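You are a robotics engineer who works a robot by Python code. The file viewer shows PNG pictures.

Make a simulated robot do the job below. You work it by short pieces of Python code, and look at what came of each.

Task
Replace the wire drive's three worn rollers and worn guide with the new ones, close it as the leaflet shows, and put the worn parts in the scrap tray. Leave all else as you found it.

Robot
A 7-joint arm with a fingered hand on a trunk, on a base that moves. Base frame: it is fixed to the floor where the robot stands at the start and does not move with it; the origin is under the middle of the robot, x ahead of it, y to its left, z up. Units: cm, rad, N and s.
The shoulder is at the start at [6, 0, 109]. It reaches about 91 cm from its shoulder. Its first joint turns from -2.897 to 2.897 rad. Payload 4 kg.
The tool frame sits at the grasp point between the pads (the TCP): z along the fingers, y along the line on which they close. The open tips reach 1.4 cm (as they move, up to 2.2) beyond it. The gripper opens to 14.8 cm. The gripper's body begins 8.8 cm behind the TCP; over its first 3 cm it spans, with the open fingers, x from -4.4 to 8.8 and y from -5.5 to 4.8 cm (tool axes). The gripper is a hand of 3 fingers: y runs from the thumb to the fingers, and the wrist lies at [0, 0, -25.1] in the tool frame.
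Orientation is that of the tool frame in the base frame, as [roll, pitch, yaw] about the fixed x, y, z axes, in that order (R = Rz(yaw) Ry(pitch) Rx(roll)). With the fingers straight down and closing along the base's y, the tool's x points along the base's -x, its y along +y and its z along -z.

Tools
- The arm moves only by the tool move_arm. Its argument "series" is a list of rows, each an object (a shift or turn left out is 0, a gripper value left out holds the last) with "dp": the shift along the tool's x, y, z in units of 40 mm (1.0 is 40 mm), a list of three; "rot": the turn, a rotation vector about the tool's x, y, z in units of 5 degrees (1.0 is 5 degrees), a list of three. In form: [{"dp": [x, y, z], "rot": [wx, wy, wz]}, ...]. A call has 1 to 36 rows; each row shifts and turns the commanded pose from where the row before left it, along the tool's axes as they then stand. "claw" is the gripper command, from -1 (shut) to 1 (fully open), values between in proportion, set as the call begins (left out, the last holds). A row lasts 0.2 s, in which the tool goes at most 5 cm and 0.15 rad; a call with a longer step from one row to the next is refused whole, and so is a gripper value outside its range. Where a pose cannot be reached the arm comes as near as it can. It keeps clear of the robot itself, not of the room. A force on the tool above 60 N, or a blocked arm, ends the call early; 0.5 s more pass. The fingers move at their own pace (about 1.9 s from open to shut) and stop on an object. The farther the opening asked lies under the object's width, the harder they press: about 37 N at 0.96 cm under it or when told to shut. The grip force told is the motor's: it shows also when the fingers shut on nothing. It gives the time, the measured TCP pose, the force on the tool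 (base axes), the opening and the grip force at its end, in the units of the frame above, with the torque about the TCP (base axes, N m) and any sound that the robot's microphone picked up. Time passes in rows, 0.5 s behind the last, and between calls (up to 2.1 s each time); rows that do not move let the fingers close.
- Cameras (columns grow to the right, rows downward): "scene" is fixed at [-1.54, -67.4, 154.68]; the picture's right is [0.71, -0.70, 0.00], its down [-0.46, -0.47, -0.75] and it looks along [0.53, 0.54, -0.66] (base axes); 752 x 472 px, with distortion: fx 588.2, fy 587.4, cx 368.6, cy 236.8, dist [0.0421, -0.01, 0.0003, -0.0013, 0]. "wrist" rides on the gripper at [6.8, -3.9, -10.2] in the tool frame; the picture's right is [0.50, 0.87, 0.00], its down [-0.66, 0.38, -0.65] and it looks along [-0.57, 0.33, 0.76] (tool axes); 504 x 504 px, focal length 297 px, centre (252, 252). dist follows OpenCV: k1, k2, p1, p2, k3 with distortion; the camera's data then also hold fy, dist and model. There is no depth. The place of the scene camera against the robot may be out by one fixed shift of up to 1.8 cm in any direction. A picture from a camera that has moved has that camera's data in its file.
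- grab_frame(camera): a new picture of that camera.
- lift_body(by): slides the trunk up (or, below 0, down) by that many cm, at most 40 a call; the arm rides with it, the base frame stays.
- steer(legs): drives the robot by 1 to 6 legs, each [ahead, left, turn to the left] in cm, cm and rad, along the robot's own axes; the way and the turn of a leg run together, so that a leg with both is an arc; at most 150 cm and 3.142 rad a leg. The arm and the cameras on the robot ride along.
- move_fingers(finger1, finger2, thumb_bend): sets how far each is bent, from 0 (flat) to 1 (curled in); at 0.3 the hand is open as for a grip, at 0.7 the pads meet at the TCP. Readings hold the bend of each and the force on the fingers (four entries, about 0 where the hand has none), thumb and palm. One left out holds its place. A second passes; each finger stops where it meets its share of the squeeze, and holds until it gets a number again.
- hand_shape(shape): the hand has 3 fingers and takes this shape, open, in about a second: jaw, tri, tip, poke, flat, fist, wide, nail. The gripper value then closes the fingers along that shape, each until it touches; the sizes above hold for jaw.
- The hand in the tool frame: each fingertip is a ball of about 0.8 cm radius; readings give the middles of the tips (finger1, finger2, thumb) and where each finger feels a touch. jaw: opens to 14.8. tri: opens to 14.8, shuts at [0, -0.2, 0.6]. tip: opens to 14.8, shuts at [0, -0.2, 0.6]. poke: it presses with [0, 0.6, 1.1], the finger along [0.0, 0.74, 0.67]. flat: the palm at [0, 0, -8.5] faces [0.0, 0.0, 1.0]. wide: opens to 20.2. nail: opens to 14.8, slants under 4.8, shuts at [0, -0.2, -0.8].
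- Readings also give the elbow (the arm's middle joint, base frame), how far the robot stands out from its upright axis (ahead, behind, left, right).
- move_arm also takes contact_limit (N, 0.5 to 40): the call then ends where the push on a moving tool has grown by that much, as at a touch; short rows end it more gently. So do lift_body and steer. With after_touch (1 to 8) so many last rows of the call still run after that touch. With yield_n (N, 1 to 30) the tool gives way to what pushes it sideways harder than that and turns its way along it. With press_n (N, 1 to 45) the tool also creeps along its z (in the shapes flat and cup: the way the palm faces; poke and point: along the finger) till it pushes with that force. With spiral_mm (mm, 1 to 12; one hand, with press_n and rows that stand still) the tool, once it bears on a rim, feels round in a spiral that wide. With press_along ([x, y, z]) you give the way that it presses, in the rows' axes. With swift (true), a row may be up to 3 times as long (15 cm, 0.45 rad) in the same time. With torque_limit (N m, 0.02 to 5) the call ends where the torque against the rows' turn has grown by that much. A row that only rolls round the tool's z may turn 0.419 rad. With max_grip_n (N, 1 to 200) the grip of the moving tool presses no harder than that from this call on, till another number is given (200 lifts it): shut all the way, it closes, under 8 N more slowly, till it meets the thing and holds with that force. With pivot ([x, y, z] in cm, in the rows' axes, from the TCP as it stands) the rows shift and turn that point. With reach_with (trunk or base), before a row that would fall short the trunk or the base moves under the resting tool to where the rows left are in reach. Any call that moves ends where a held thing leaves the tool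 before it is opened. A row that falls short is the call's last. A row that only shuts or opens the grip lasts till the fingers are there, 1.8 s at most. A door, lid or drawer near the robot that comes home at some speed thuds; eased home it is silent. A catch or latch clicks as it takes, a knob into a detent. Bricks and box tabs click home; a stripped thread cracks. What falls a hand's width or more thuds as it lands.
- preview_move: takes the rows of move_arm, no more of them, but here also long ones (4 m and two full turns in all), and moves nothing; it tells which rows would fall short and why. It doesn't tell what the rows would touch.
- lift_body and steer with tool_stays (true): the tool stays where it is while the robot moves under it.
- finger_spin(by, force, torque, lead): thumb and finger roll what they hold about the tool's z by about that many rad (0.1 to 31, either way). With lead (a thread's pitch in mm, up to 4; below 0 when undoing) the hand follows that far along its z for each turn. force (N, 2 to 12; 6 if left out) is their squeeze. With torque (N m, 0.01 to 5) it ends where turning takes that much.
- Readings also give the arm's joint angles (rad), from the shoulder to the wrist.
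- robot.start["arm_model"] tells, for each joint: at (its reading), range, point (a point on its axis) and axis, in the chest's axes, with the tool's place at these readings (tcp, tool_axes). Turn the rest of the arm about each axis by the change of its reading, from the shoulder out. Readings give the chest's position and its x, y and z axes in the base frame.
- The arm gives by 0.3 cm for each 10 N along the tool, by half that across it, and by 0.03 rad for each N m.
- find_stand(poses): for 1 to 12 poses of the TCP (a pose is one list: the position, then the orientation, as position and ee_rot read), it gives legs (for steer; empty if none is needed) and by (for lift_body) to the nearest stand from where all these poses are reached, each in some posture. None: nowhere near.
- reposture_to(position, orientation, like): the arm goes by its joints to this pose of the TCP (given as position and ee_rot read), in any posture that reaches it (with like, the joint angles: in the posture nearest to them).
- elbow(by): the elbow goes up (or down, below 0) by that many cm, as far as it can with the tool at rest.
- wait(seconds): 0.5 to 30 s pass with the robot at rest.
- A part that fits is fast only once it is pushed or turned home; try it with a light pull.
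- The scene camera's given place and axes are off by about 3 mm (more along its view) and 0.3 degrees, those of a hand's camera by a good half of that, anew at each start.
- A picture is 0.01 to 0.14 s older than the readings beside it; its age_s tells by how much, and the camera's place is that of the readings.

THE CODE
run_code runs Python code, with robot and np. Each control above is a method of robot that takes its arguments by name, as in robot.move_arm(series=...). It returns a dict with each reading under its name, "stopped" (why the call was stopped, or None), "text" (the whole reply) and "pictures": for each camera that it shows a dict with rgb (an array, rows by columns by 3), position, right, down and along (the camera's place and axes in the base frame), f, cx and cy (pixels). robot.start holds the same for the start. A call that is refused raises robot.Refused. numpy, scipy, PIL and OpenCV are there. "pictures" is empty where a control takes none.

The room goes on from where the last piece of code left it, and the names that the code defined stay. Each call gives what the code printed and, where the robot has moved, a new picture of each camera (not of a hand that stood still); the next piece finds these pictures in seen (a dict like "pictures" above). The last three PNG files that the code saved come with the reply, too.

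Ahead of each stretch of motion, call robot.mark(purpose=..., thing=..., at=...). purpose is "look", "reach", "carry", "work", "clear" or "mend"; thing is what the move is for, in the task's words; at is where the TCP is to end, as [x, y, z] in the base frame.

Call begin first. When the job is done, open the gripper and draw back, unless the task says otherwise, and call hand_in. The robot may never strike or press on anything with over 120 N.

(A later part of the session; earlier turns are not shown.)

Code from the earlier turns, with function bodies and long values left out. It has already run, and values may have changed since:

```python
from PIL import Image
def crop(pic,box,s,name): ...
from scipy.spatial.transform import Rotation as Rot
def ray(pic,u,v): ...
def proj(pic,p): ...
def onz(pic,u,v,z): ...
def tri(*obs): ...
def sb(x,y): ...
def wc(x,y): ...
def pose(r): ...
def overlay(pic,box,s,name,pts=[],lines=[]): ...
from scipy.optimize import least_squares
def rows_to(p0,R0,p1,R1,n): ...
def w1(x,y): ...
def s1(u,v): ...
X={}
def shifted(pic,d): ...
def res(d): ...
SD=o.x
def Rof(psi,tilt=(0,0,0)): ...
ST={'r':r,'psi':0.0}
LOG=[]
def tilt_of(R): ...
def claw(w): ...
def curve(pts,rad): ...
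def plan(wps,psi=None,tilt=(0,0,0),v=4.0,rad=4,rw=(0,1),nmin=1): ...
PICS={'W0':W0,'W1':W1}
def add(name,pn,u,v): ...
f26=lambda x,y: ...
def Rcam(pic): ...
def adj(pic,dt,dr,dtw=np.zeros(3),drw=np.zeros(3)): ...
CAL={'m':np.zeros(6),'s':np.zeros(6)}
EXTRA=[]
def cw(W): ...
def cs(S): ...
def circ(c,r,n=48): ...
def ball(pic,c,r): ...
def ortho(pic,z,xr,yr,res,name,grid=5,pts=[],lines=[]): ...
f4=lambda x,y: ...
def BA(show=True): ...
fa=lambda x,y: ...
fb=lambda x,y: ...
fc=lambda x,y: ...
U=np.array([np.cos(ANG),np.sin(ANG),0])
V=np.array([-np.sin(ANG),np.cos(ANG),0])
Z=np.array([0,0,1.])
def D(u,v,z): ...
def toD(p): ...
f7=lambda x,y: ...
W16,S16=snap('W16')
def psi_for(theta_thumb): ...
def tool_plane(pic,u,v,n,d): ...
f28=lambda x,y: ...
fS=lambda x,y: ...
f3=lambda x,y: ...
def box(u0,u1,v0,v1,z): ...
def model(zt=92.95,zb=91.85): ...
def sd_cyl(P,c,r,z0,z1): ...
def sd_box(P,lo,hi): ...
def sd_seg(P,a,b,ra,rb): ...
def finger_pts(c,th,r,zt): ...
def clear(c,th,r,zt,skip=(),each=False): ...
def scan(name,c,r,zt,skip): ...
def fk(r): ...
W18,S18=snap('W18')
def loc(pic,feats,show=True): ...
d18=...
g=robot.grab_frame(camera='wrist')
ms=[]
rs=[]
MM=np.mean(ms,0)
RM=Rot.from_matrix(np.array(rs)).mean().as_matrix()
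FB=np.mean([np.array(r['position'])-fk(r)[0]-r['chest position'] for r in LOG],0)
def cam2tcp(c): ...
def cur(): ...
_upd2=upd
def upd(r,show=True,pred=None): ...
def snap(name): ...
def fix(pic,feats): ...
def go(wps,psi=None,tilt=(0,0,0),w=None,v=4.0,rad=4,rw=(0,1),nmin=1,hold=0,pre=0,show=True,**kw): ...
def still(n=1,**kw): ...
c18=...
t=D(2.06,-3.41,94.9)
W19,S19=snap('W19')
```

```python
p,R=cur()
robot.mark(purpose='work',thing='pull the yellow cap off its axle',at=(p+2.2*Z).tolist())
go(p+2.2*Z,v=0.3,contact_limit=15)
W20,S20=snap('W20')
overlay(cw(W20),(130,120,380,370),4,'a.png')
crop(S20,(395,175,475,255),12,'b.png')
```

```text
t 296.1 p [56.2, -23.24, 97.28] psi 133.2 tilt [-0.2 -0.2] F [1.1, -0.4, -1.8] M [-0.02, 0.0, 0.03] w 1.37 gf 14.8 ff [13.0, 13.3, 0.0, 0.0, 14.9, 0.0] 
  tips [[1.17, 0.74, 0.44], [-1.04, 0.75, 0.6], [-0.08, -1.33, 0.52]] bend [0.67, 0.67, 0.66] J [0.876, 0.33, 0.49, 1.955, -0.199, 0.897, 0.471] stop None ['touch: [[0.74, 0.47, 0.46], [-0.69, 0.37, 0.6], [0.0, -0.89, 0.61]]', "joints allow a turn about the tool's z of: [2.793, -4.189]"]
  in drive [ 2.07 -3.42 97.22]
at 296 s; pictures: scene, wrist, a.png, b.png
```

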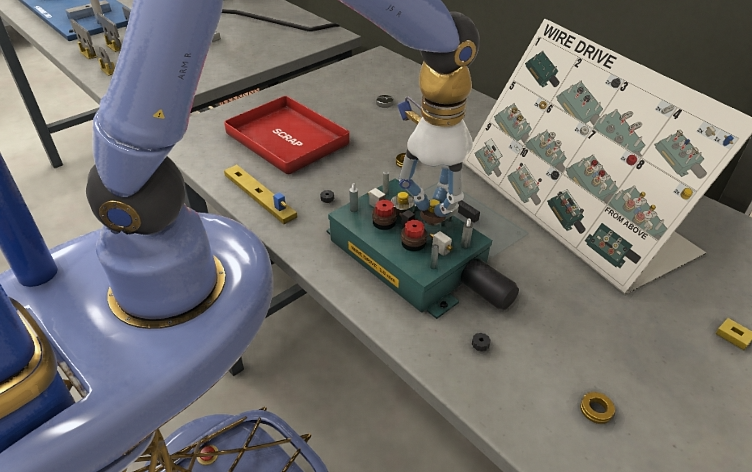

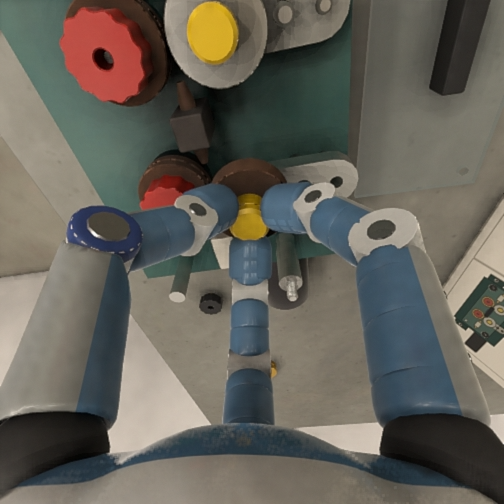

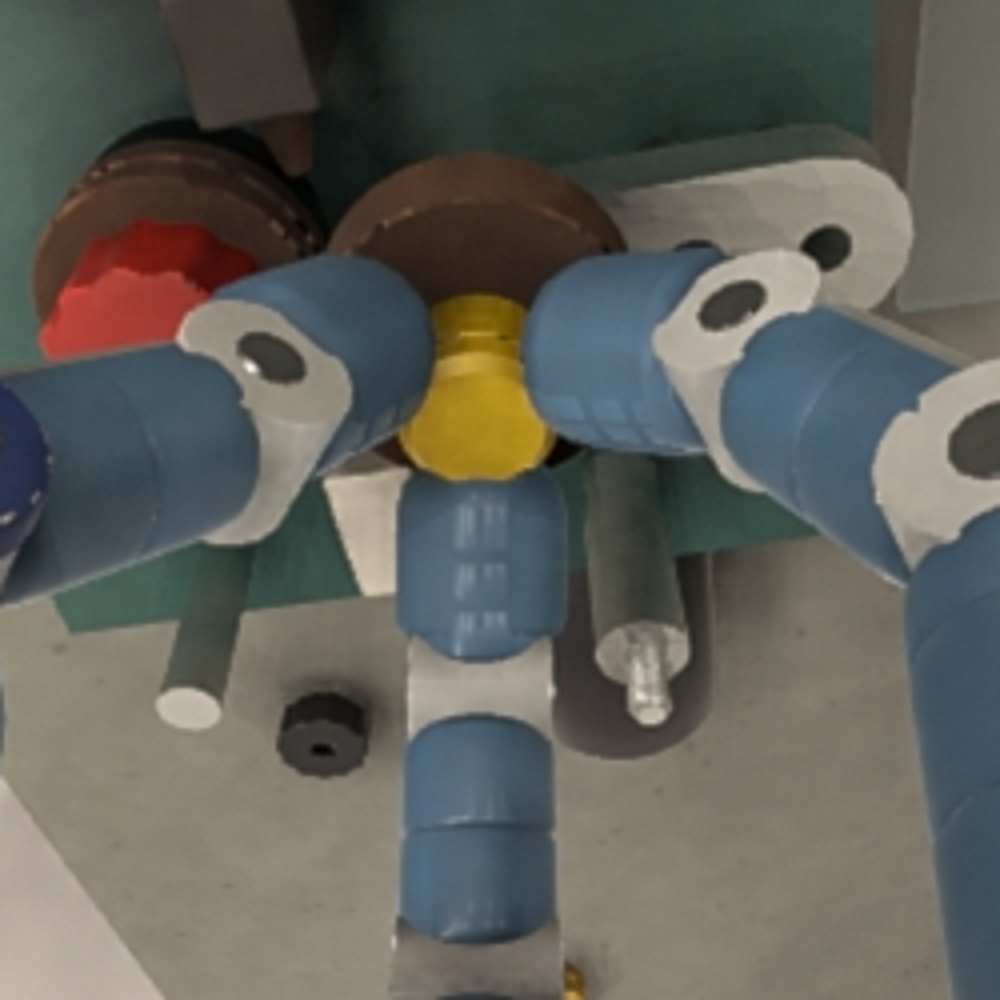

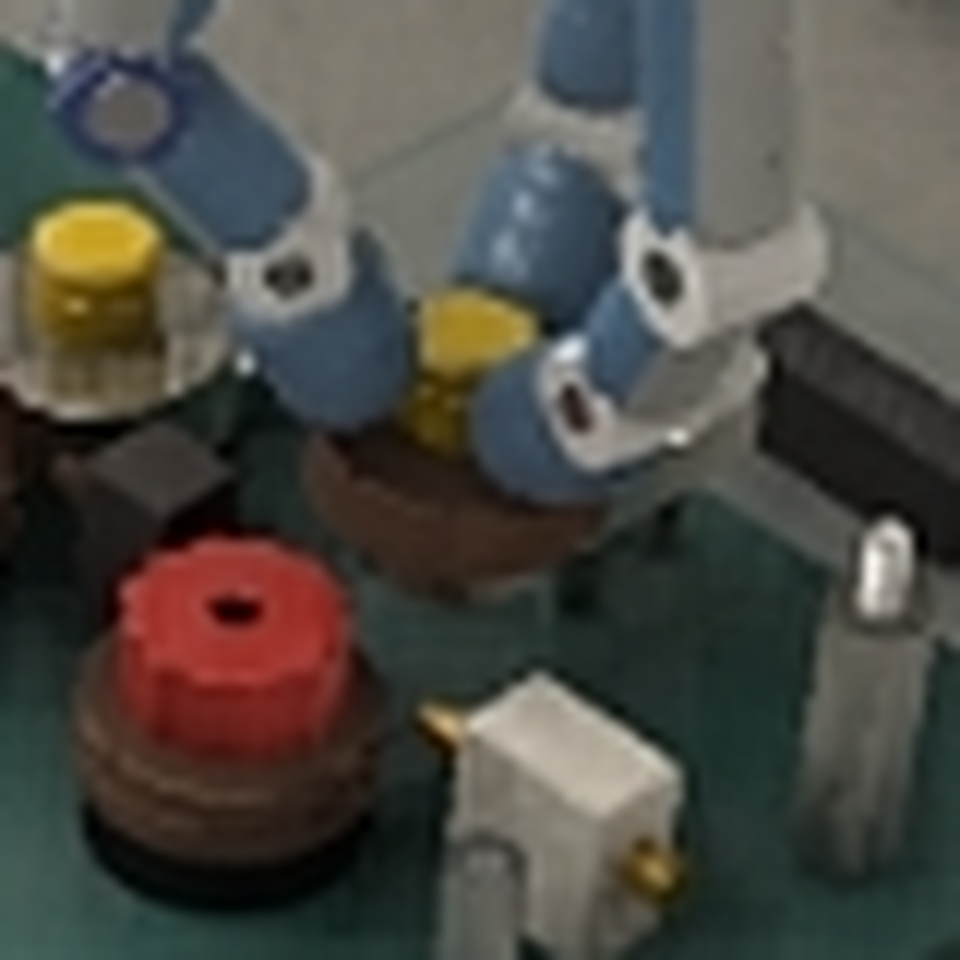

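```python
def leaf_view(pic,name,box=(0,0,1,1),n=1400):
    a=onz(cs(S16),450+55/4.5,10+683/4.5,85.1);b=onz(cs(S16),450+790/4.5,10+1275/4.5,85.1)
    return a,b
ims=[Image.fromarray(PICS[n]['rgb']).crop(b).rotate(r,expand=True) for n,b,r in (('W1',(50,200,250,440),180),('W12',(270,330,400,440),180),('W14',(380,240,504,420),180))]
ims[0].resize((1200,1440),Image.LANCZOS).save('a.png');ims[1].resize((1170,990),Image.LANCZOS).save('b.png')
a=Image.fromarray(W19['rgb']).crop((200,140,380,260)).resize((1260,840),Image.BICUBIC);b=Image.fromarray(W20['rgb']).crop((200,140,380,260)).resize((1260,840),Image.BICUBIC)
c=Image.new('RGB',(1260,1680));c.paste(a,(0,0));c.paste(b,(0,840));c.save('c.png')
```

```text
at 296 s; pictures: a.png, b.png, c.png
```

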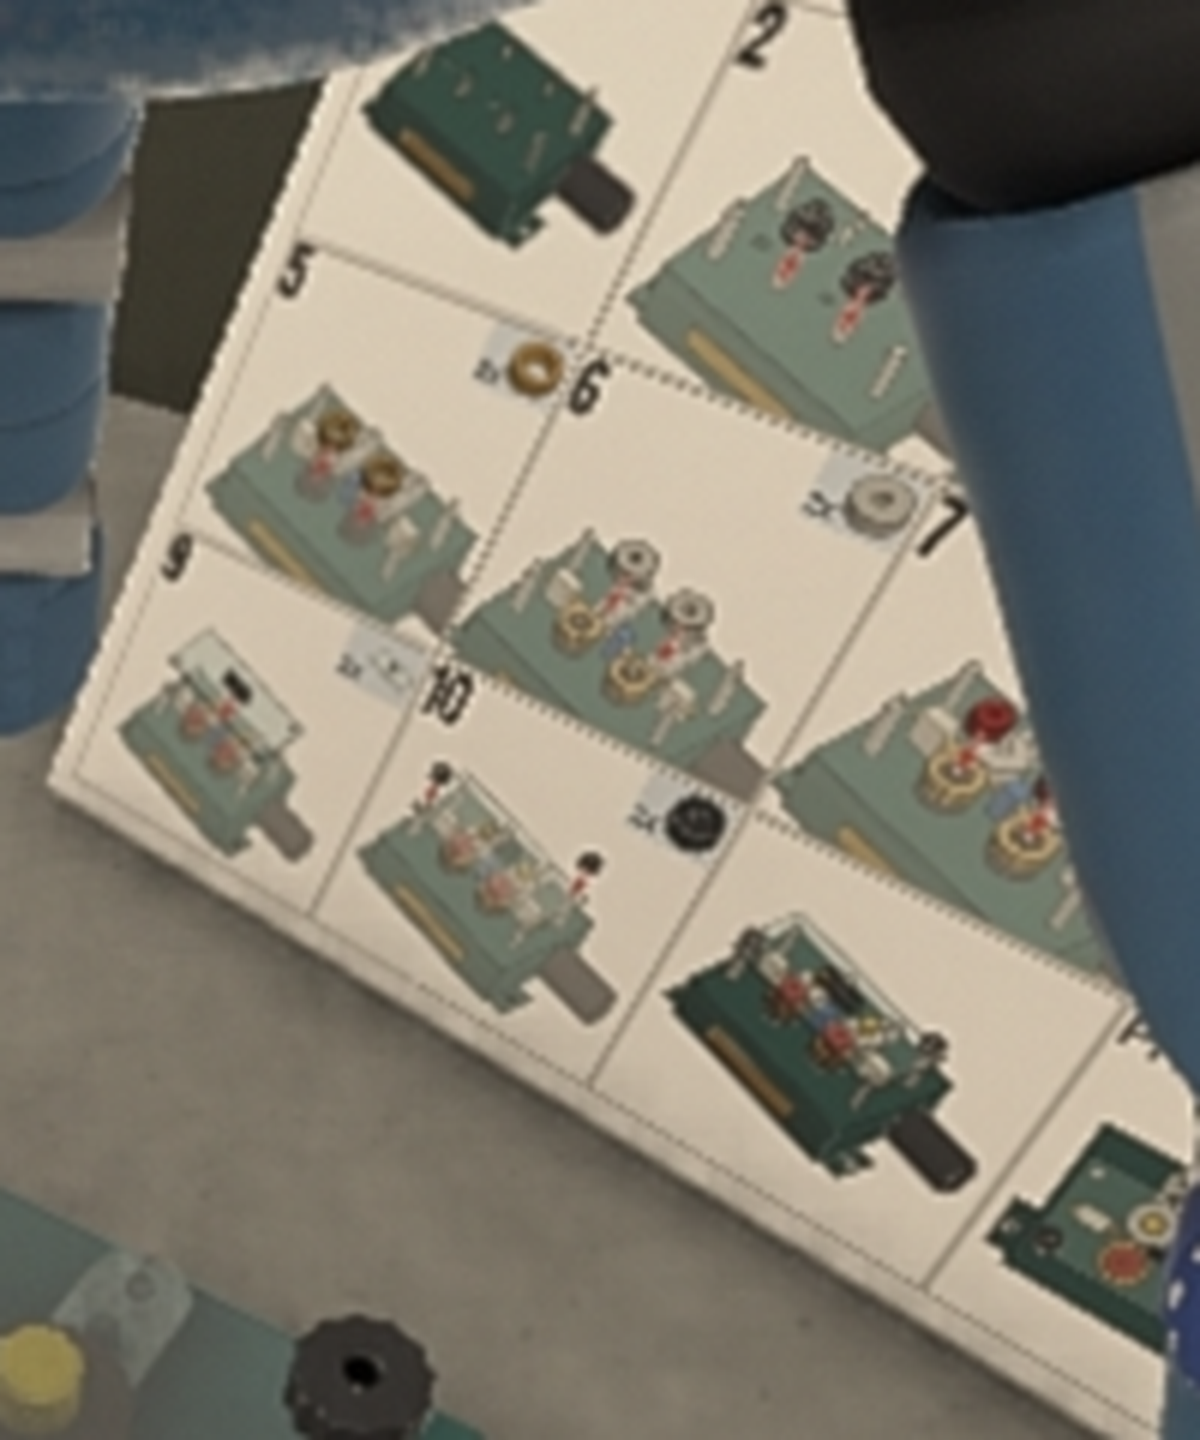

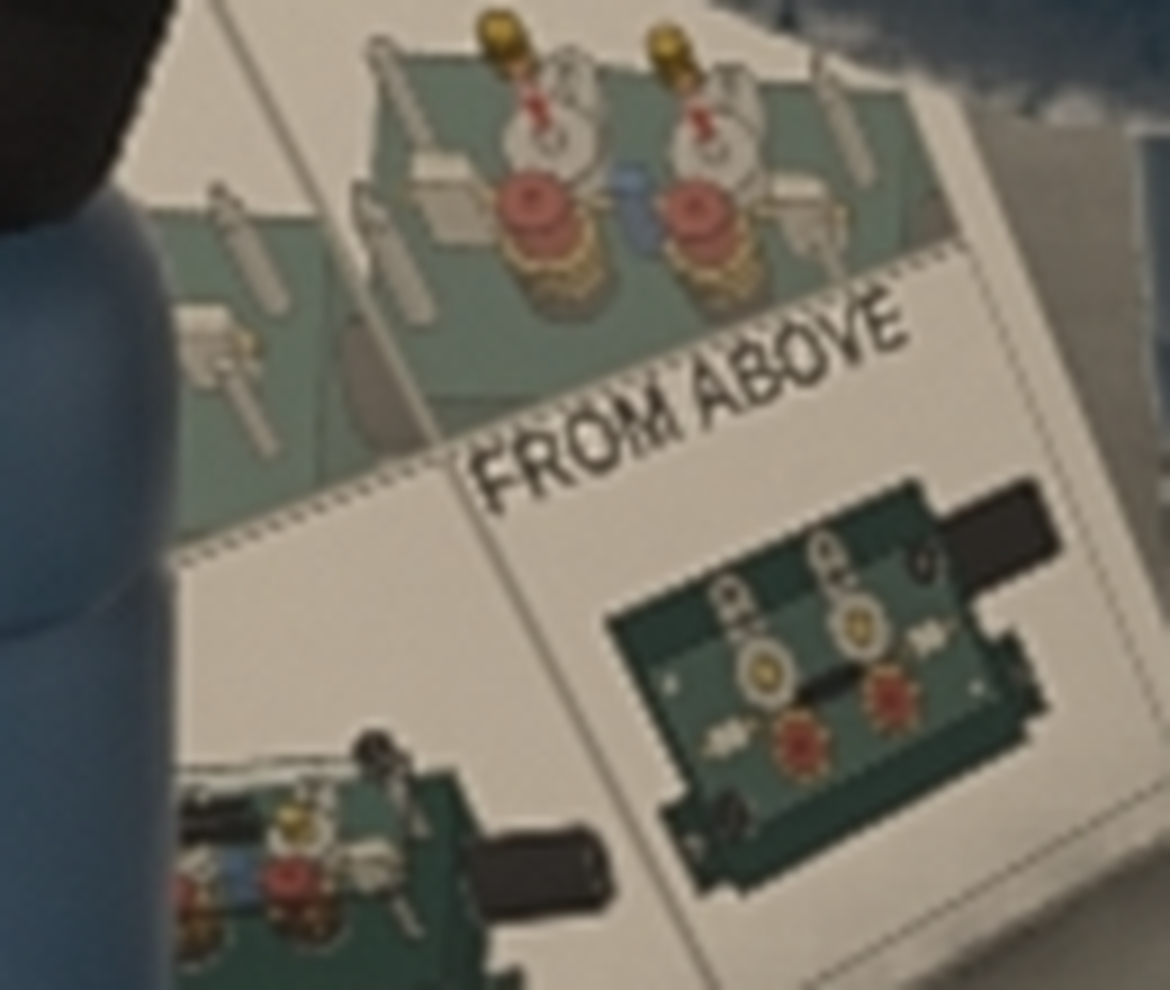

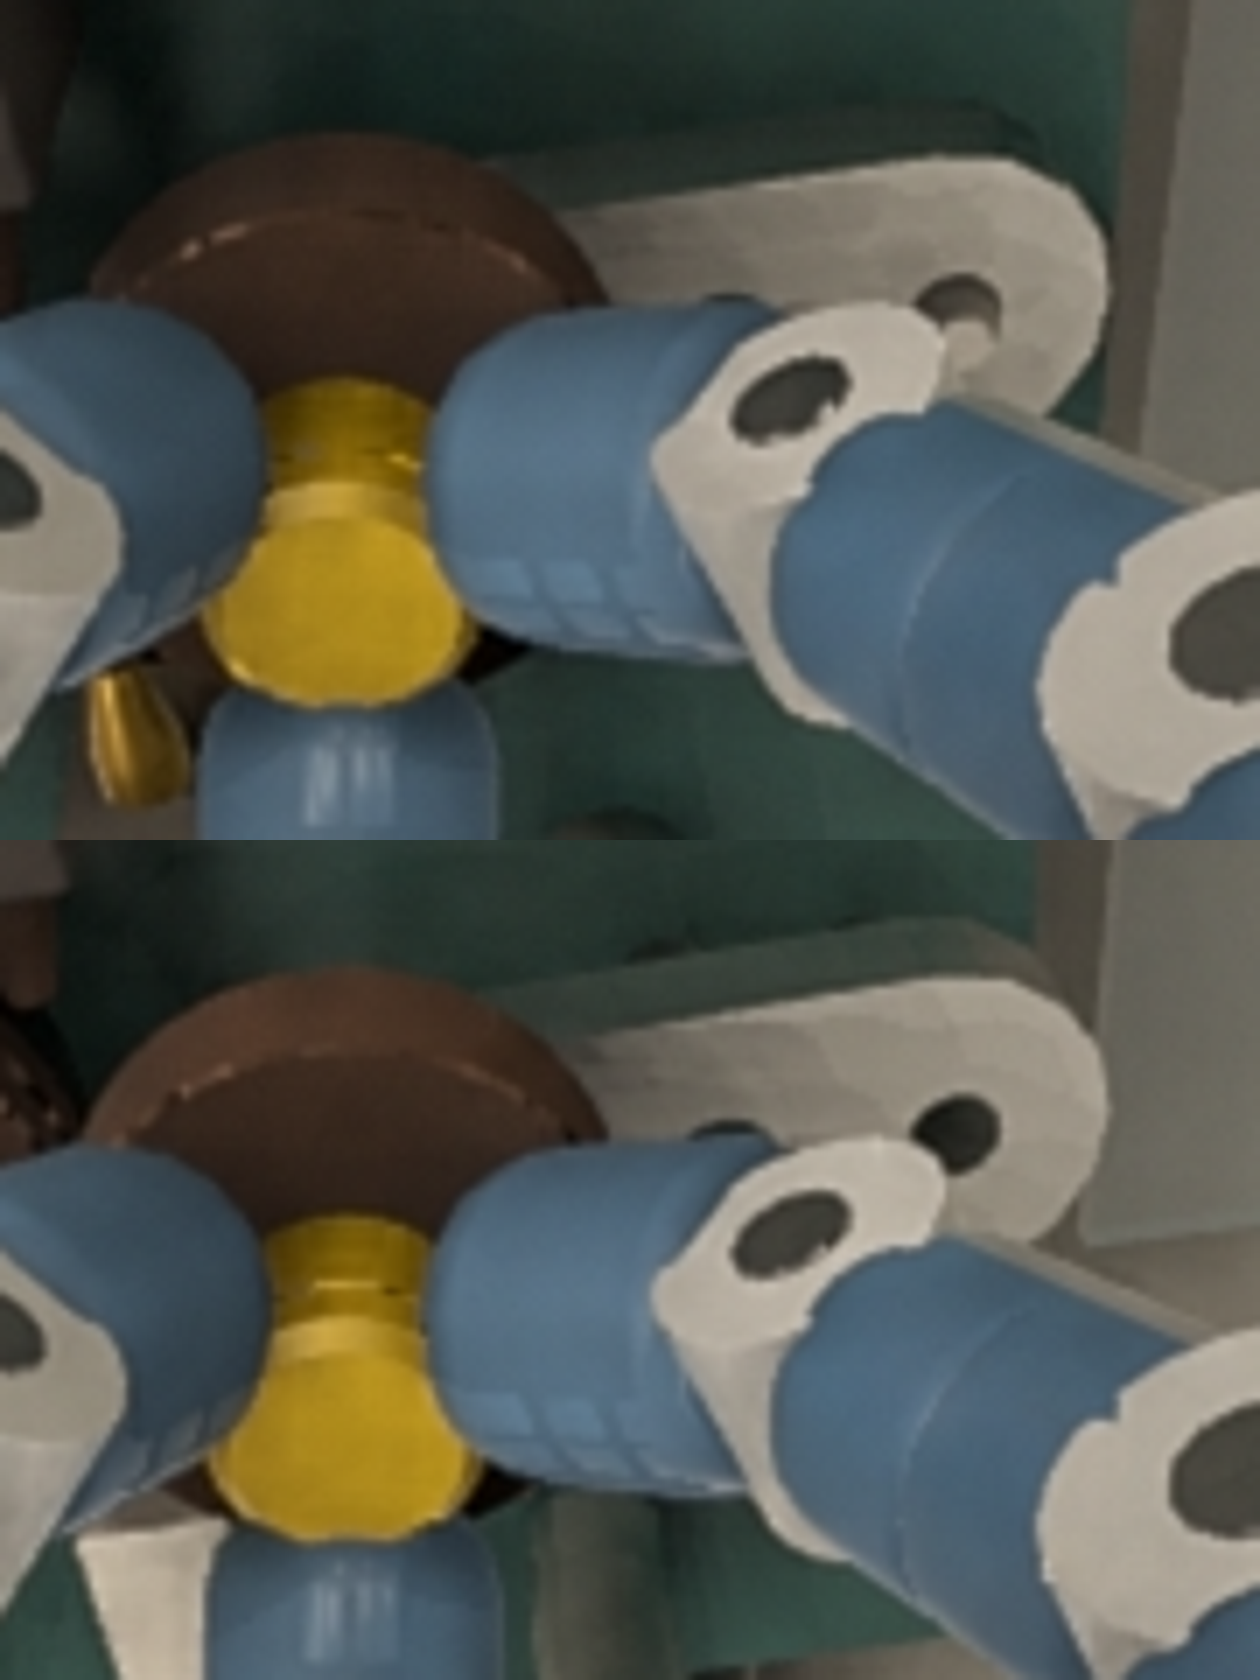

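```python
c19,_=loc(W19,[(X['postNR'],f4(156,830)),(X['cNR'],f4(38,722)),(X['cFR'],f4(887,627)),(X['gNL'],f4(118,71)),(X['wRNi'],f4(307,588)),(X['wRNo'],f4(351,709)),(D(3.58,-9.18,95.08),f4(659,783)),(X['studR'],f4(667,858))])
c20=fix(W20,[(X['postNR'],f4(189,708)),(X['cNR'],f4(72,633)),(X['gNR'],f4(201,128)),(X['gFR'],f4(317,108)),(X['wRNi'],f4(324,479)),(X['wRNo'],f4(365,598)),(D(3.58,-9.18,95.08),f4(643,651)),(X['studR'],f4(652,713))])
p19=cam2tcp(c19)[0];p20=cam2tcp(c20)[0];print(toD(p19),toD(p20));dz=p20[2]-p19[2]
g7=lambda x,y:(200+x/7-.5,140+y/7-.5)
for nm,a,b,z in (('hole2',(958,312),(957,1135-840),91.75),('armtop',(965,156),(965,978-840),91.75),('hole1',(732,296),(730,1121-840),91.75),('roller',(350,207),(350,1043-840),93.12),('cap',(340,610),(346,1445-840),94.4)):
    print(nm,toD(onz(c19,*g7(*a),z)).round(2),toD(onz(c20,*g7(*b),z+dz)).round(2))
```

```text
loc [ 0.01 -0.   -0.03] [0.06 0.05 0.  ] res [-0.3  0.3 -0.7 -0.4  0.7  0.2 -0.   0.7  0.2 -0.3 -0.3  0.1 -0.1  0.2
  0.5 -1.6]
loc [-0.08 -0.   -0.09] [ 0.03  0.03 -0.02] res [ 0.1  0.1 -0.2 -0.2  0.2 -0.2 -0.3  0.3  0.2  0.2 -0.4 -0.   0.   0.7
  0.1 -1.3]
tcp in drive [ 2.1  -3.4  97.17] was [ 2.1  -3.41 97.23]
[ 2.05508809 -3.40589162 94.8486324 ] [ 2.09713203 -3.40446976 97.17064458]
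hole2 [ 6.43 -3.45 91.75] [ 6.49 -3.41 94.07]
armtop [ 6.46 -2.29 91.75] [ 6.54 -2.25 94.07]
hole1 [ 4.86 -3.07 91.75] [ 4.93 -3.02 94.07]
roller [ 2.46 -1.34 93.12] [ 2.55 -1.33 95.44]
cap [ 2.05 -3.41 94.4 ] [ 2.14 -3.38 96.72]
at 296 s; pictures: none, as the robot has not moved
```

```python
p,R=cur();t=p-0.07*U-0.04*V
robot.mark(purpose='mend',thing='put the pressure arm back on its pins',at=[t[0],t[1],94.85])
go([[t[0],t[1],96.7],[t[0],t[1],94.7]],psi=ST['psi'],v=0.2,rad=0.2,contact_limit=3)
W21,S21=snap('W21')
overlay(cw(W21),(130,120,380,370),4,'a.png')
```

```text
t 299.5 p [56.12, -23.23, 95.02] psi 133.2 tilt [-0.2 -0.2] F [0.3, 1.6, -0.9] M [0.0, 0.02, -0.01] w 1.31 gf 15.2 ff [13.6, 13.2, 0.0, 0.0, 15.2, 0.0] 
  tips [[1.17, 0.74, 0.44], [-1.08, 0.64, 0.58], [-0.07, -1.43, 0.55]] bend [0.67, 0.67, 0.66] J [0.887, 0.375, 0.504, 1.983, -0.244, 0.836, 0.508] stop stopped in row 14: the force on the tool changed by as much as was asked; the commanded pose now lies on the row's line, as far along as the tool got ['touch: [[0.79, 0.4, 0.42], [-0.7, 0.4, 0.67], [0.11, -1.03, 0.61]]', "joints allow a turn about the tool's z of: [2.793, -4.189]", "stopped in row 14: the force on the tool changed by as much as was asked; the commanded pose now lies on the row's line, as far along as the tool got"]
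  in drive [ 1.99 -3.44 95.01]
at 299 s; pictures: scene, wrist, a.png
```

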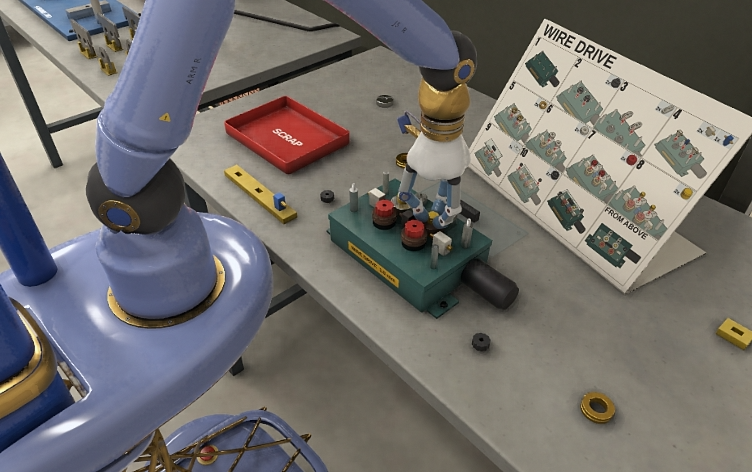

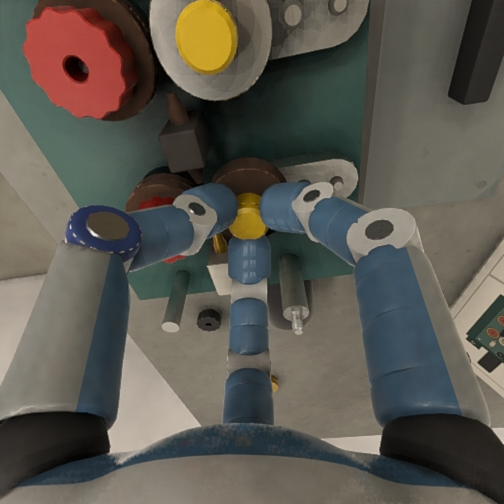

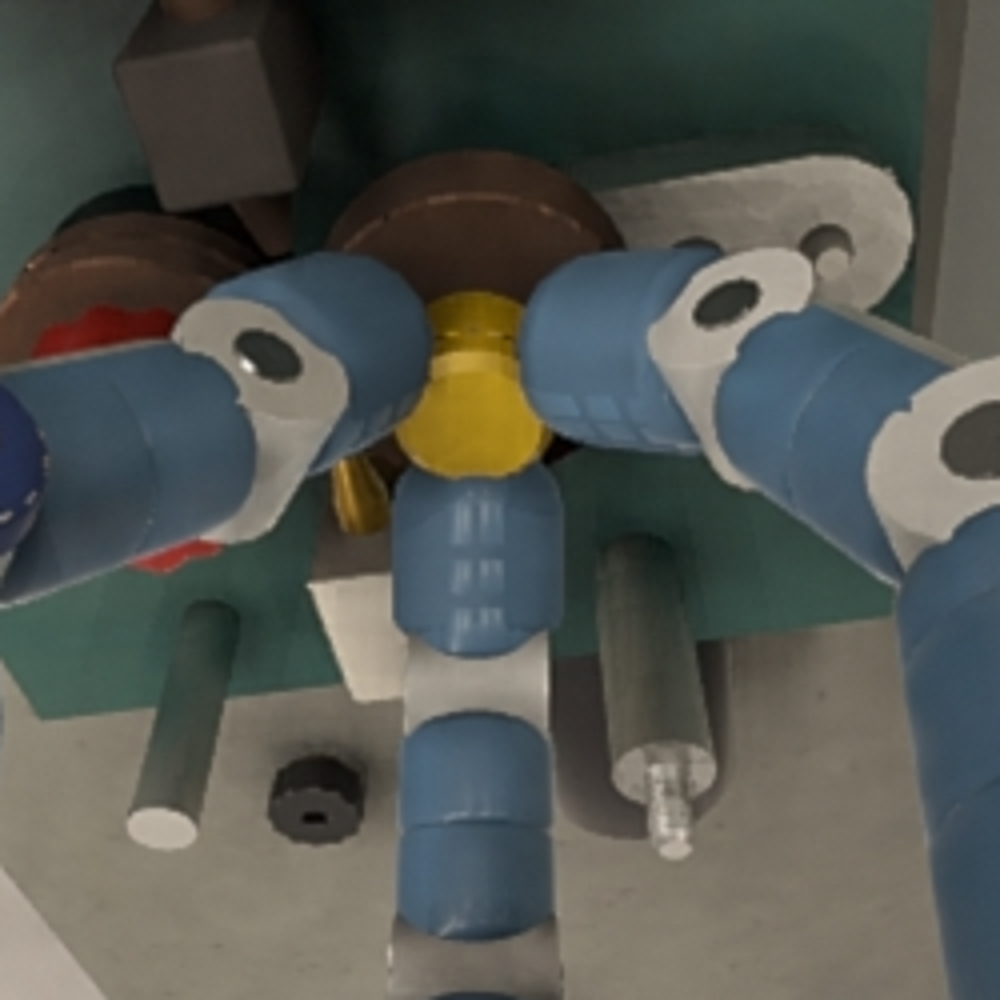

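```python
robot.mark(purpose='mend',thing='press the pressure arm home',at=cur()[0].tolist())
still(6,press_n=8)
robot.mark(purpose='work',thing='try to turn the yellow cap',at=cur()[0].tolist())
rows=[{'dp':[0,0,-0.05]}]+[{'rot':[0,0,-0.5]}]*10+[{'dp':[0,0,0]}]*3
upd(robot.move_arm(series=rows,torque_limit=0.25))
W22,S22=snap('W22')
overlay(cw(W22),(130,120,380,370),4,'a.png')
```

```text
t 300.8 p [56.15, -23.3, 94.87] psi 133.2 tilt [0.1 0.1] F [-0.4, -0.5, 6.5] M [0.01, 0.02, 0.0] w 1.3 gf 15.3 ff [14.2, 13.9, 0.1, 0.0, 16.4, 0.0] 
  tips [[1.17, 0.74, 0.44], [-1.08, 0.64, 0.58], [-0.07, -1.43, 0.55]] bend [0.67, 0.67, 0.66] J [0.885, 0.384, 0.503, 1.976, -0.243, 0.843, 0.506] stop None ['mean force: [-0.34, 0.19, 5.23]', 'touch: [[0.76, 0.4, 0.49], [-0.66, 0.36, 0.57], [0.16, -0.93, 0.56]]', "joints allow a turn about the tool's z of: [3.665, -4.189]"]
t 304.7 p [56.12, -23.51, 94.92] psi 108.5 tilt [-0.3  0.1] F [1.1, -3.1, 1.2] M [-0.07, 0.0, -0.16] w 1.33 gf 15.1 ff [15.4, 14.7, 0.1, 0.0, 13.7, 0.0] 
  tips [[1.11, 0.9, 0.53], [-1.19, 0.55, 0.6], [0.0, -1.33, 0.61]] bend [0.67, 0.67, 0.66] J [0.946, 0.393, 0.579, 1.981, -0.29, 0.848, 0.115] stop None ['mean force: [1.58, -2.61, 0.43]', 'touch: [[0.74, 0.45, 0.48], [-0.81, 0.24, 0.69], [0.13, -0.92, 0.55]]', "joints allow a turn about the tool's z of: [4.014, -3.84]"]
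at 305 s; pictures: scene, wrist, a.png
```

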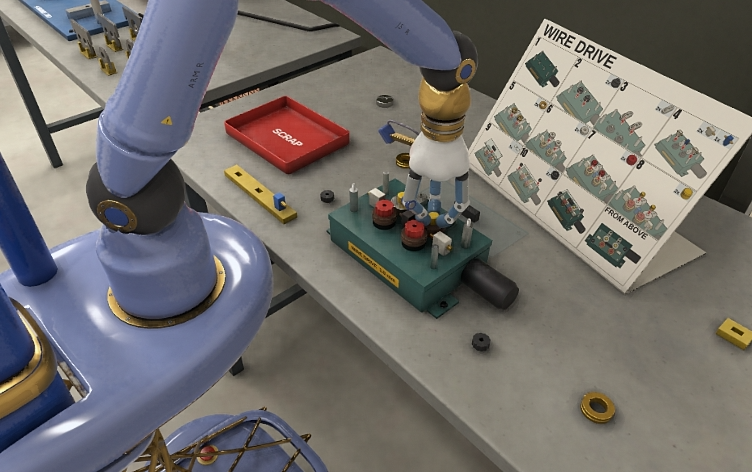

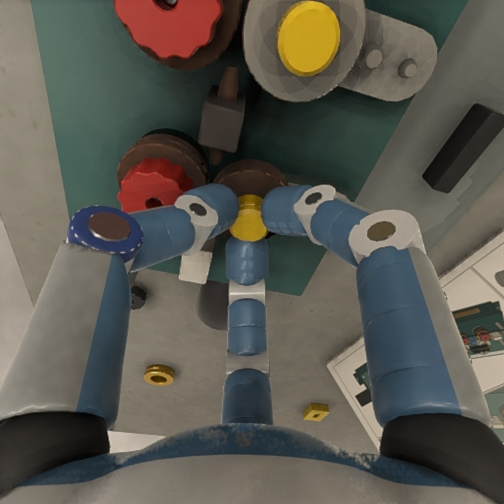

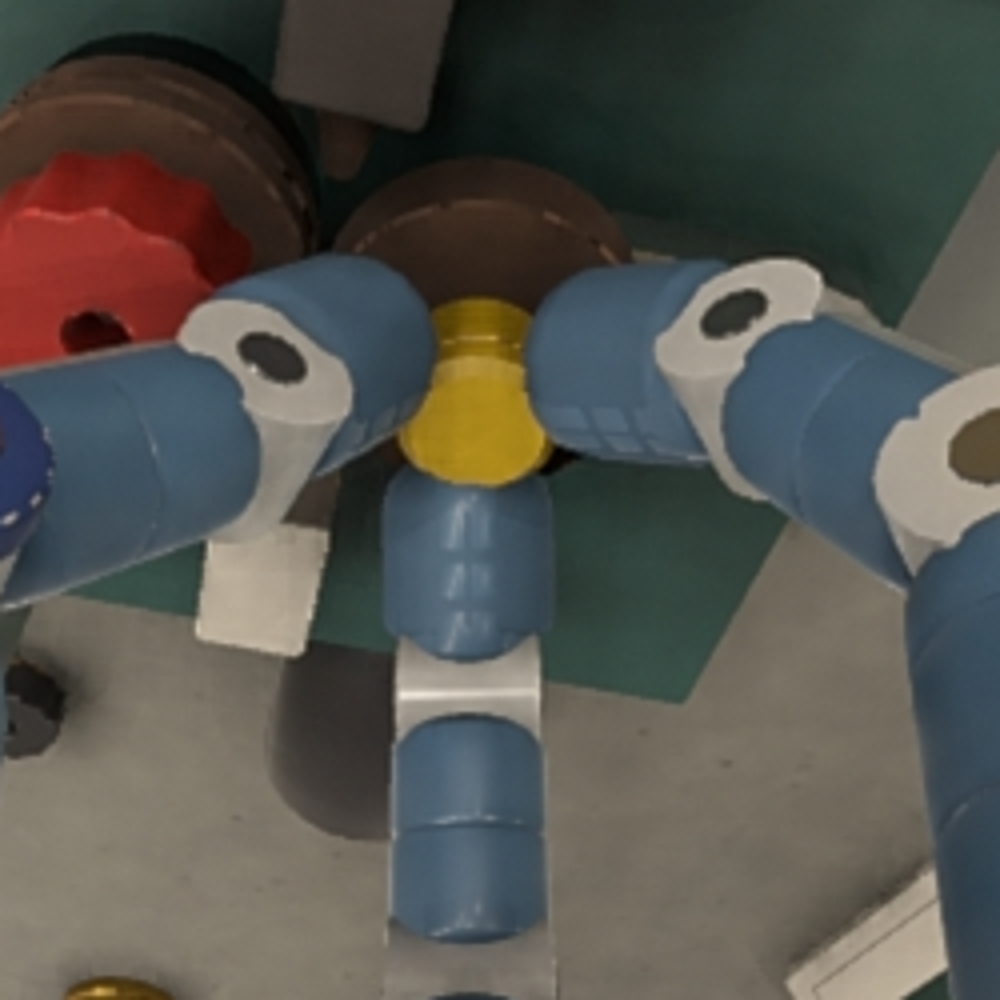

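```python
def sheet(items,name,cols=2,S=640):
    rows=(len(items)+cols-1)//cols;c=Image.new('RGB',(S*cols,S*rows))
    for i,(pic,cx,cy,h,gain) in enumerate(items):
        a=np.asarray(Image.fromarray(pic['rgb']).crop((cx-h,cy-h,cx+h,cy+h)).resize((S,S),Image.BICUBIC)).astype(float)
        if gain: a=(a-a.mean((0,1)))*gain+128
        c.paste(Image.fromarray(a.clip(0,255).astype(np.uint8)),(S*(i%cols),S*(i//cols)))
    c.save(name)
sheet([(W21,249,218,30,0),(W22,249,218,30,0),(W18,243,222,32,0),(W22,308,38,45,0)],'a.png')
for r in LOG[-3:]: print(r['text'])
```

```text
t: 299.5
position: [56.12, -23.23, 95.02]
ee_rot: [3.136, 0.0, 0.816]
force: [0.3, 1.6, -0.9]
moment: [0.0, 0.02, -0.01]
gripper_width: 1.31
finger_force: 15.2
shape: tip
bend: [0.67, 0.67, 0.66]
finger forces: [13.6, 13.2, 0.0, 0.0, 15.2, 0.0]
fingertips: [[1.17, 0.74, 0.44], [-1.08, 0.64, 0.58], [-0.07, -1.43, 0.55]]
touch: [[0.79, 0.4, 0.42], [-0.7, 0.4, 0.67], [0.11, -1.03, 0.61]]
joint angles: [0.887, 0.375, 0.504, 1.983, -0.244, 0.836, 0.508]
elbow: [30.53, -15.87, 138.85]
joints allow a turn about the tool's z of: [2.793, -4.189]
trunk travel left (down, up): [-52.3, 6.7]
robot x, y, heading: [13.22, -5.03, -0.003]
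stands out: [48.3, 32.2, 31.1, 31.1]
chest position: [13.56, -5.07, 108.88]
chest axes: [[1.0, -0.0001, -0.0001], [0.0001, 1.0, 0.0], [0.0001, 0.0, 1.0]]
stopped in row 14: the force on the tool changed by as much as was asked; the commanded pose now lies on the row's line, as far along as the tool got
t: 300.8
position: [56.15, -23.3, 94.87]
ee_rot: [-3.139, 0.001, 0.816]
force: [-0.4, -0.5, 6.5]
mean force: [-0.34, 0.19, 5.23]
moment: [0.01, 0.02, 0.0]
gripper_width: 1.3
finger_force: 15.3
shape: tip
bend: [0.67, 0.67, 0.66]
finger forces: [14.2, 13.9, 0.1, 0.0, 16.4, 0.0]
fingertips: [[1.17, 0.74, 0.44], [-1.08, 0.64, 0.58], [-0.07, -1.43, 0.55]]
touch: [[0.76, 0.4, 0.49], [-0.66, 0.36, 0.57], [0.16, -0.93, 0.56]]
joint angles: [0.885, 0.384, 0.503, 1.976, -0.243, 0.843, 0.506]
elbow: [30.56, -15.67, 138.81]
joints allow a turn about the tool's z of: [3.665, -4.189]
trunk travel left (down, up): [-52.3, 6.7]
robot x, y, heading: [13.22, -5.03, -0.003]
stands out: [48.3, 32.2, 31.1, 31.1]
chest position: [13.52, -5.06, 108.89]
chest axes: [[1.0, -0.0001, 0.0003], [0.0001, 1.0, -0.0001], [-0.0003, 0.0001, 1.0]]
t: 304.7
position: [56.12, -23.51, 94.92]
ee_rot: [-3.142, 0.006, 1.248]
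force: [1.1, -3.1, 1.2]
mean force: [1.58, -2.61, 0.43]
moment: [-0.07, 0.0, -0.16]
gripper_width: 1.33
finger_force: 15.1
shape: tip
bend: [0.67, 0.67, 0.66]
finger forces: [15.4, 14.7, 0.1, 0.0, 13.7, 0.0]
fingertips: [[1.11, 0.9, 0.53], [-1.19, 0.55, 0.6], [0.0, -1.33, 0.61]]
touch: [[0.74, 0.45, 0.48], [-0.81, 0.24, 0.69], [0.13, -0.92, 0.55]]
joint angles: [0.946, 0.393, 0.579, 1.981, -0.29, 0.848, 0.115]
elbow: [30.37, -16.69, 138.7]
joints allow a turn about the tool's z of: [4.014, -3.84]
trunk travel left (down, up): [-52.3, 6.7]
robot x, y, heading: [13.22, -5.03, -0.003]
stands out: [47.6, 32.2, 31.1, 31.1]
chest position: [13.57, -5.1, 108.89]
chest axes: [[1.0, -0.0001, -0.0002], [0.0001, 1.0, 0.0003], [0.0002, -0.0003, 1.0]]
at 305 s; pictures: a.png
```

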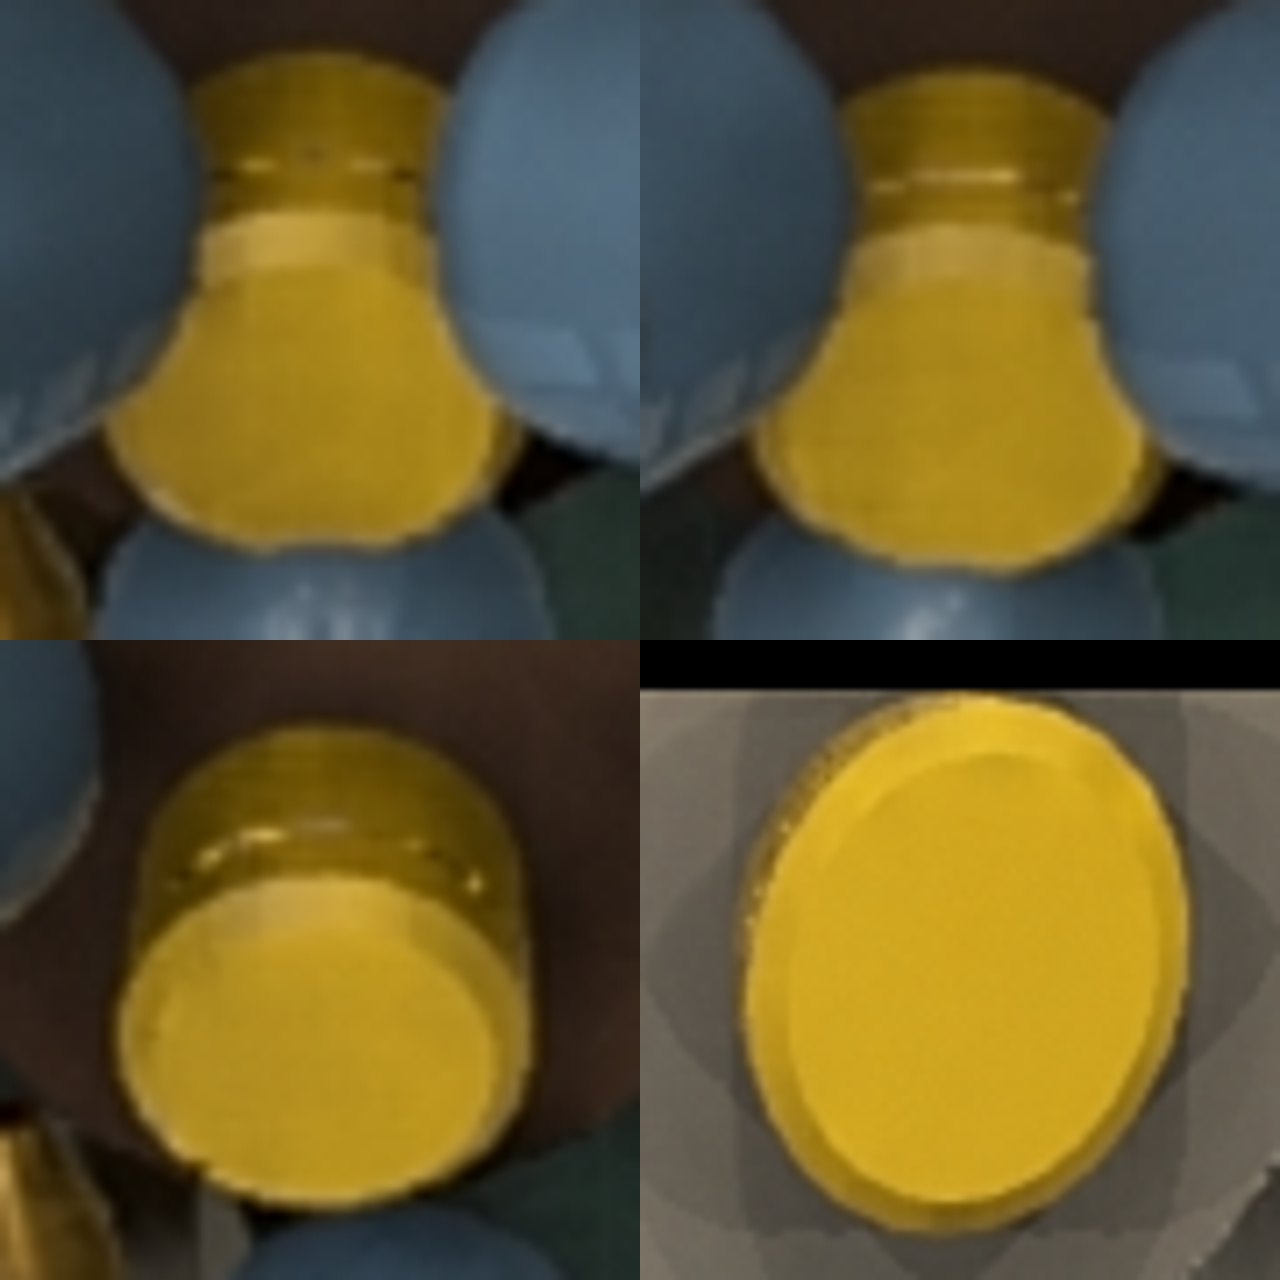

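```python
robot.mark(purpose='mend',thing='press the pressure arm home',at=D(2.06,-3.41,94.8).tolist())
go(D(2.06,-3.41,94.9),psi=117,max_grip_n=30,claw=-1,hold=3)
r=still(10,press_n=20)
W23,S23=snap('W23')
overlay(cw(W23),(130,120,380,370),4,'a.png')
```

```text
t 305.8 p [56.17, -23.25, 94.8] psi 116.4 tilt [0.3 0.1] F [-0.7, -2.9, 1.0] M [-0.05, -0.02, -0.09] w 1.4 gf 30.1 ff [30.3, 26.0, 0.1, 0.0, 29.6, 0.0] 
  tips [[1.2, 0.77, 0.51], [-1.01, 0.66, 0.51], [0.03, -1.4, 0.49]] bend [0.67, 0.68, 0.66] J [0.922, 0.391, 0.548, 1.976, -0.264, 0.85, 0.232] stop None ['mean force: [-1.03, -2.6, 0.78]', 'touch: [[0.94, 0.43, 0.65], [-0.72, 0.44, 0.49], [0.07, -0.89, 0.45]]', "joints allow a turn about the tool's z of: [3.84, -4.014]"]
  in drive [ 2.01 -3.43 94.83]
t 308.0 p [56.14, -23.14, 94.63] psi 116.4 tilt [ 0.2 -0. ] F [-1.6, -1.8, 17.1] M [0.0, 0.01, 0.02] w 1.49 gf 30.3 ff [28.5, 35.5, 0.1, 0.1, 33.9, 0.1] 
  tips [[0.97, 0.84, 0.46], [-1.08, 0.71, 0.5], [0.04, -1.32, 0.47]] bend [0.68, 0.68, 0.66] J [0.915, 0.396, 0.543, 1.979, -0.269, 0.84, 0.236] stop None ['mean force: [-1.66, -3.34, 15.25]', 'touch: [[0.72, 0.56, 0.41], [-0.79, 0.38, 0.64], [-0.01, -0.89, 0.44]]', "joints allow a turn about the tool's z of: [3.84, -4.014]"]
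at 308 s; pictures: scene, wrist, a.png
```

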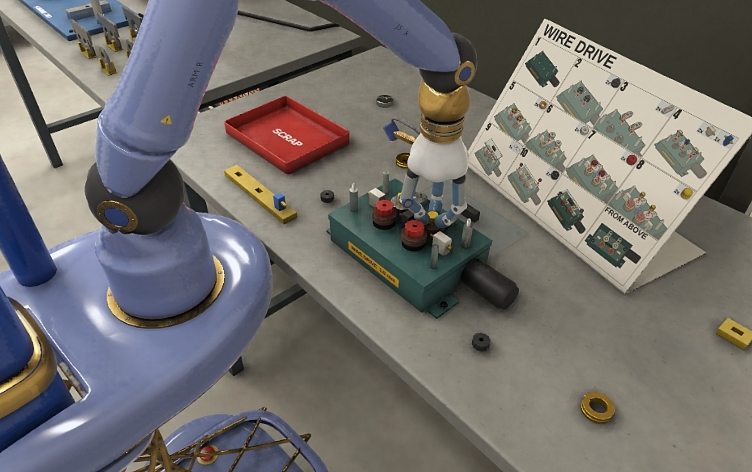

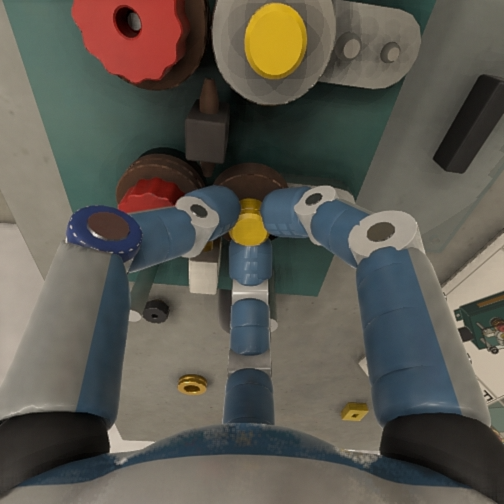

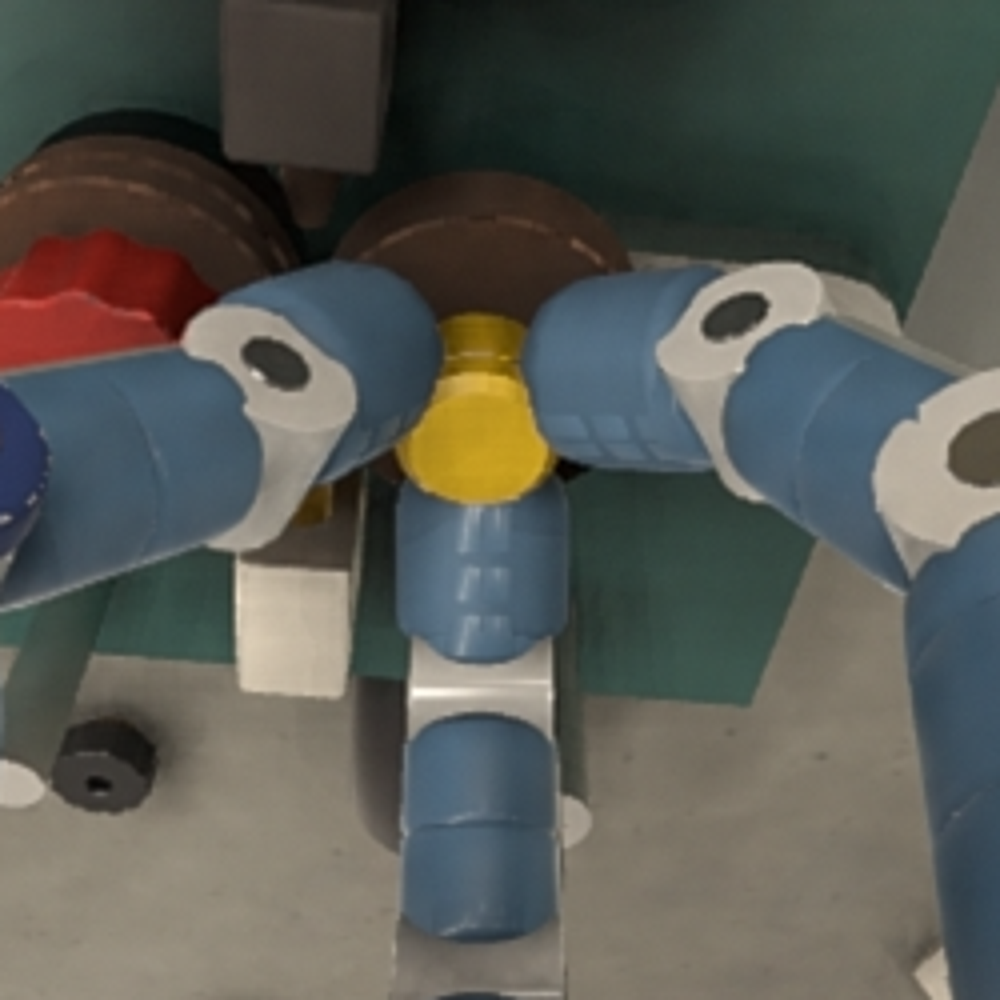

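```python
def rel(d=(0,0,0),rv=(0,0,0),n=1,hold=0,pivot=None,**kw):
    """shift d (base cm) and turn rv (base axes, deg) in n equal rows"""
    p,R=cur();rows=[];Rc=R.copy()
    for i in range(n):
        rows.append({'dp':(Rc.T@np.array(d,float)/n/4).tolist(),'rot':(Rc.T@np.array(rv,float)/n/5).tolist()})
        Rc=Rot.from_rotvec(np.radians(rv)/n).as_matrix()@Rc
    if pivot is not None: kw['pivot']=(R.T@(np.array(pivot)-p)).tolist()
    r=upd(robot.move_arm(series=rows+[{'dp':[0,0,0]}]*hold,**kw),True,p+d if pivot is None else None);print('  in drive',toD(ST['p']).round(2));return r
robot.mark(purpose='work',thing='light pull on the yellow cap',at=D(2.06,-3.41,95.2).tolist())
r=rel([0,0,0.9],n=6,hold=4)
W24,S24=snap('W24')
overlay(cw(W24),(130,120,380,370),4,'a.png')
```

```text
t 310.1 p [56.16, -23.16, 94.76] psi 116.4 tilt [0.1 0.1] F [0.6, -0.8, -1.4] M [0.0, 0.04, -0.02] w 1.46 gf 29.8 ff [28.8, 27.9, 0.0, 0.1, 29.8, 0.0] 
  tips [[1.07, 0.79, 0.36], [-1.08, 0.71, 0.5], [0.04, -1.32, 0.47]] bend [0.68, 0.68, 0.66] J [0.915, 0.389, 0.543, 1.979, -0.262, 0.846, 0.232] stop None ['mean force: [-0.26, -0.09, -1.87]', 'touch: [[0.69, 0.58, 0.38], [-0.78, 0.43, 0.45], [0.03, -0.93, 0.49]]', "joints allow a turn about the tool's z of: [3.84, -4.014]"]
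  in drive [ 2.02 -3.32 94.77]
at 310 s; pictures: scene, wrist, a.png
```

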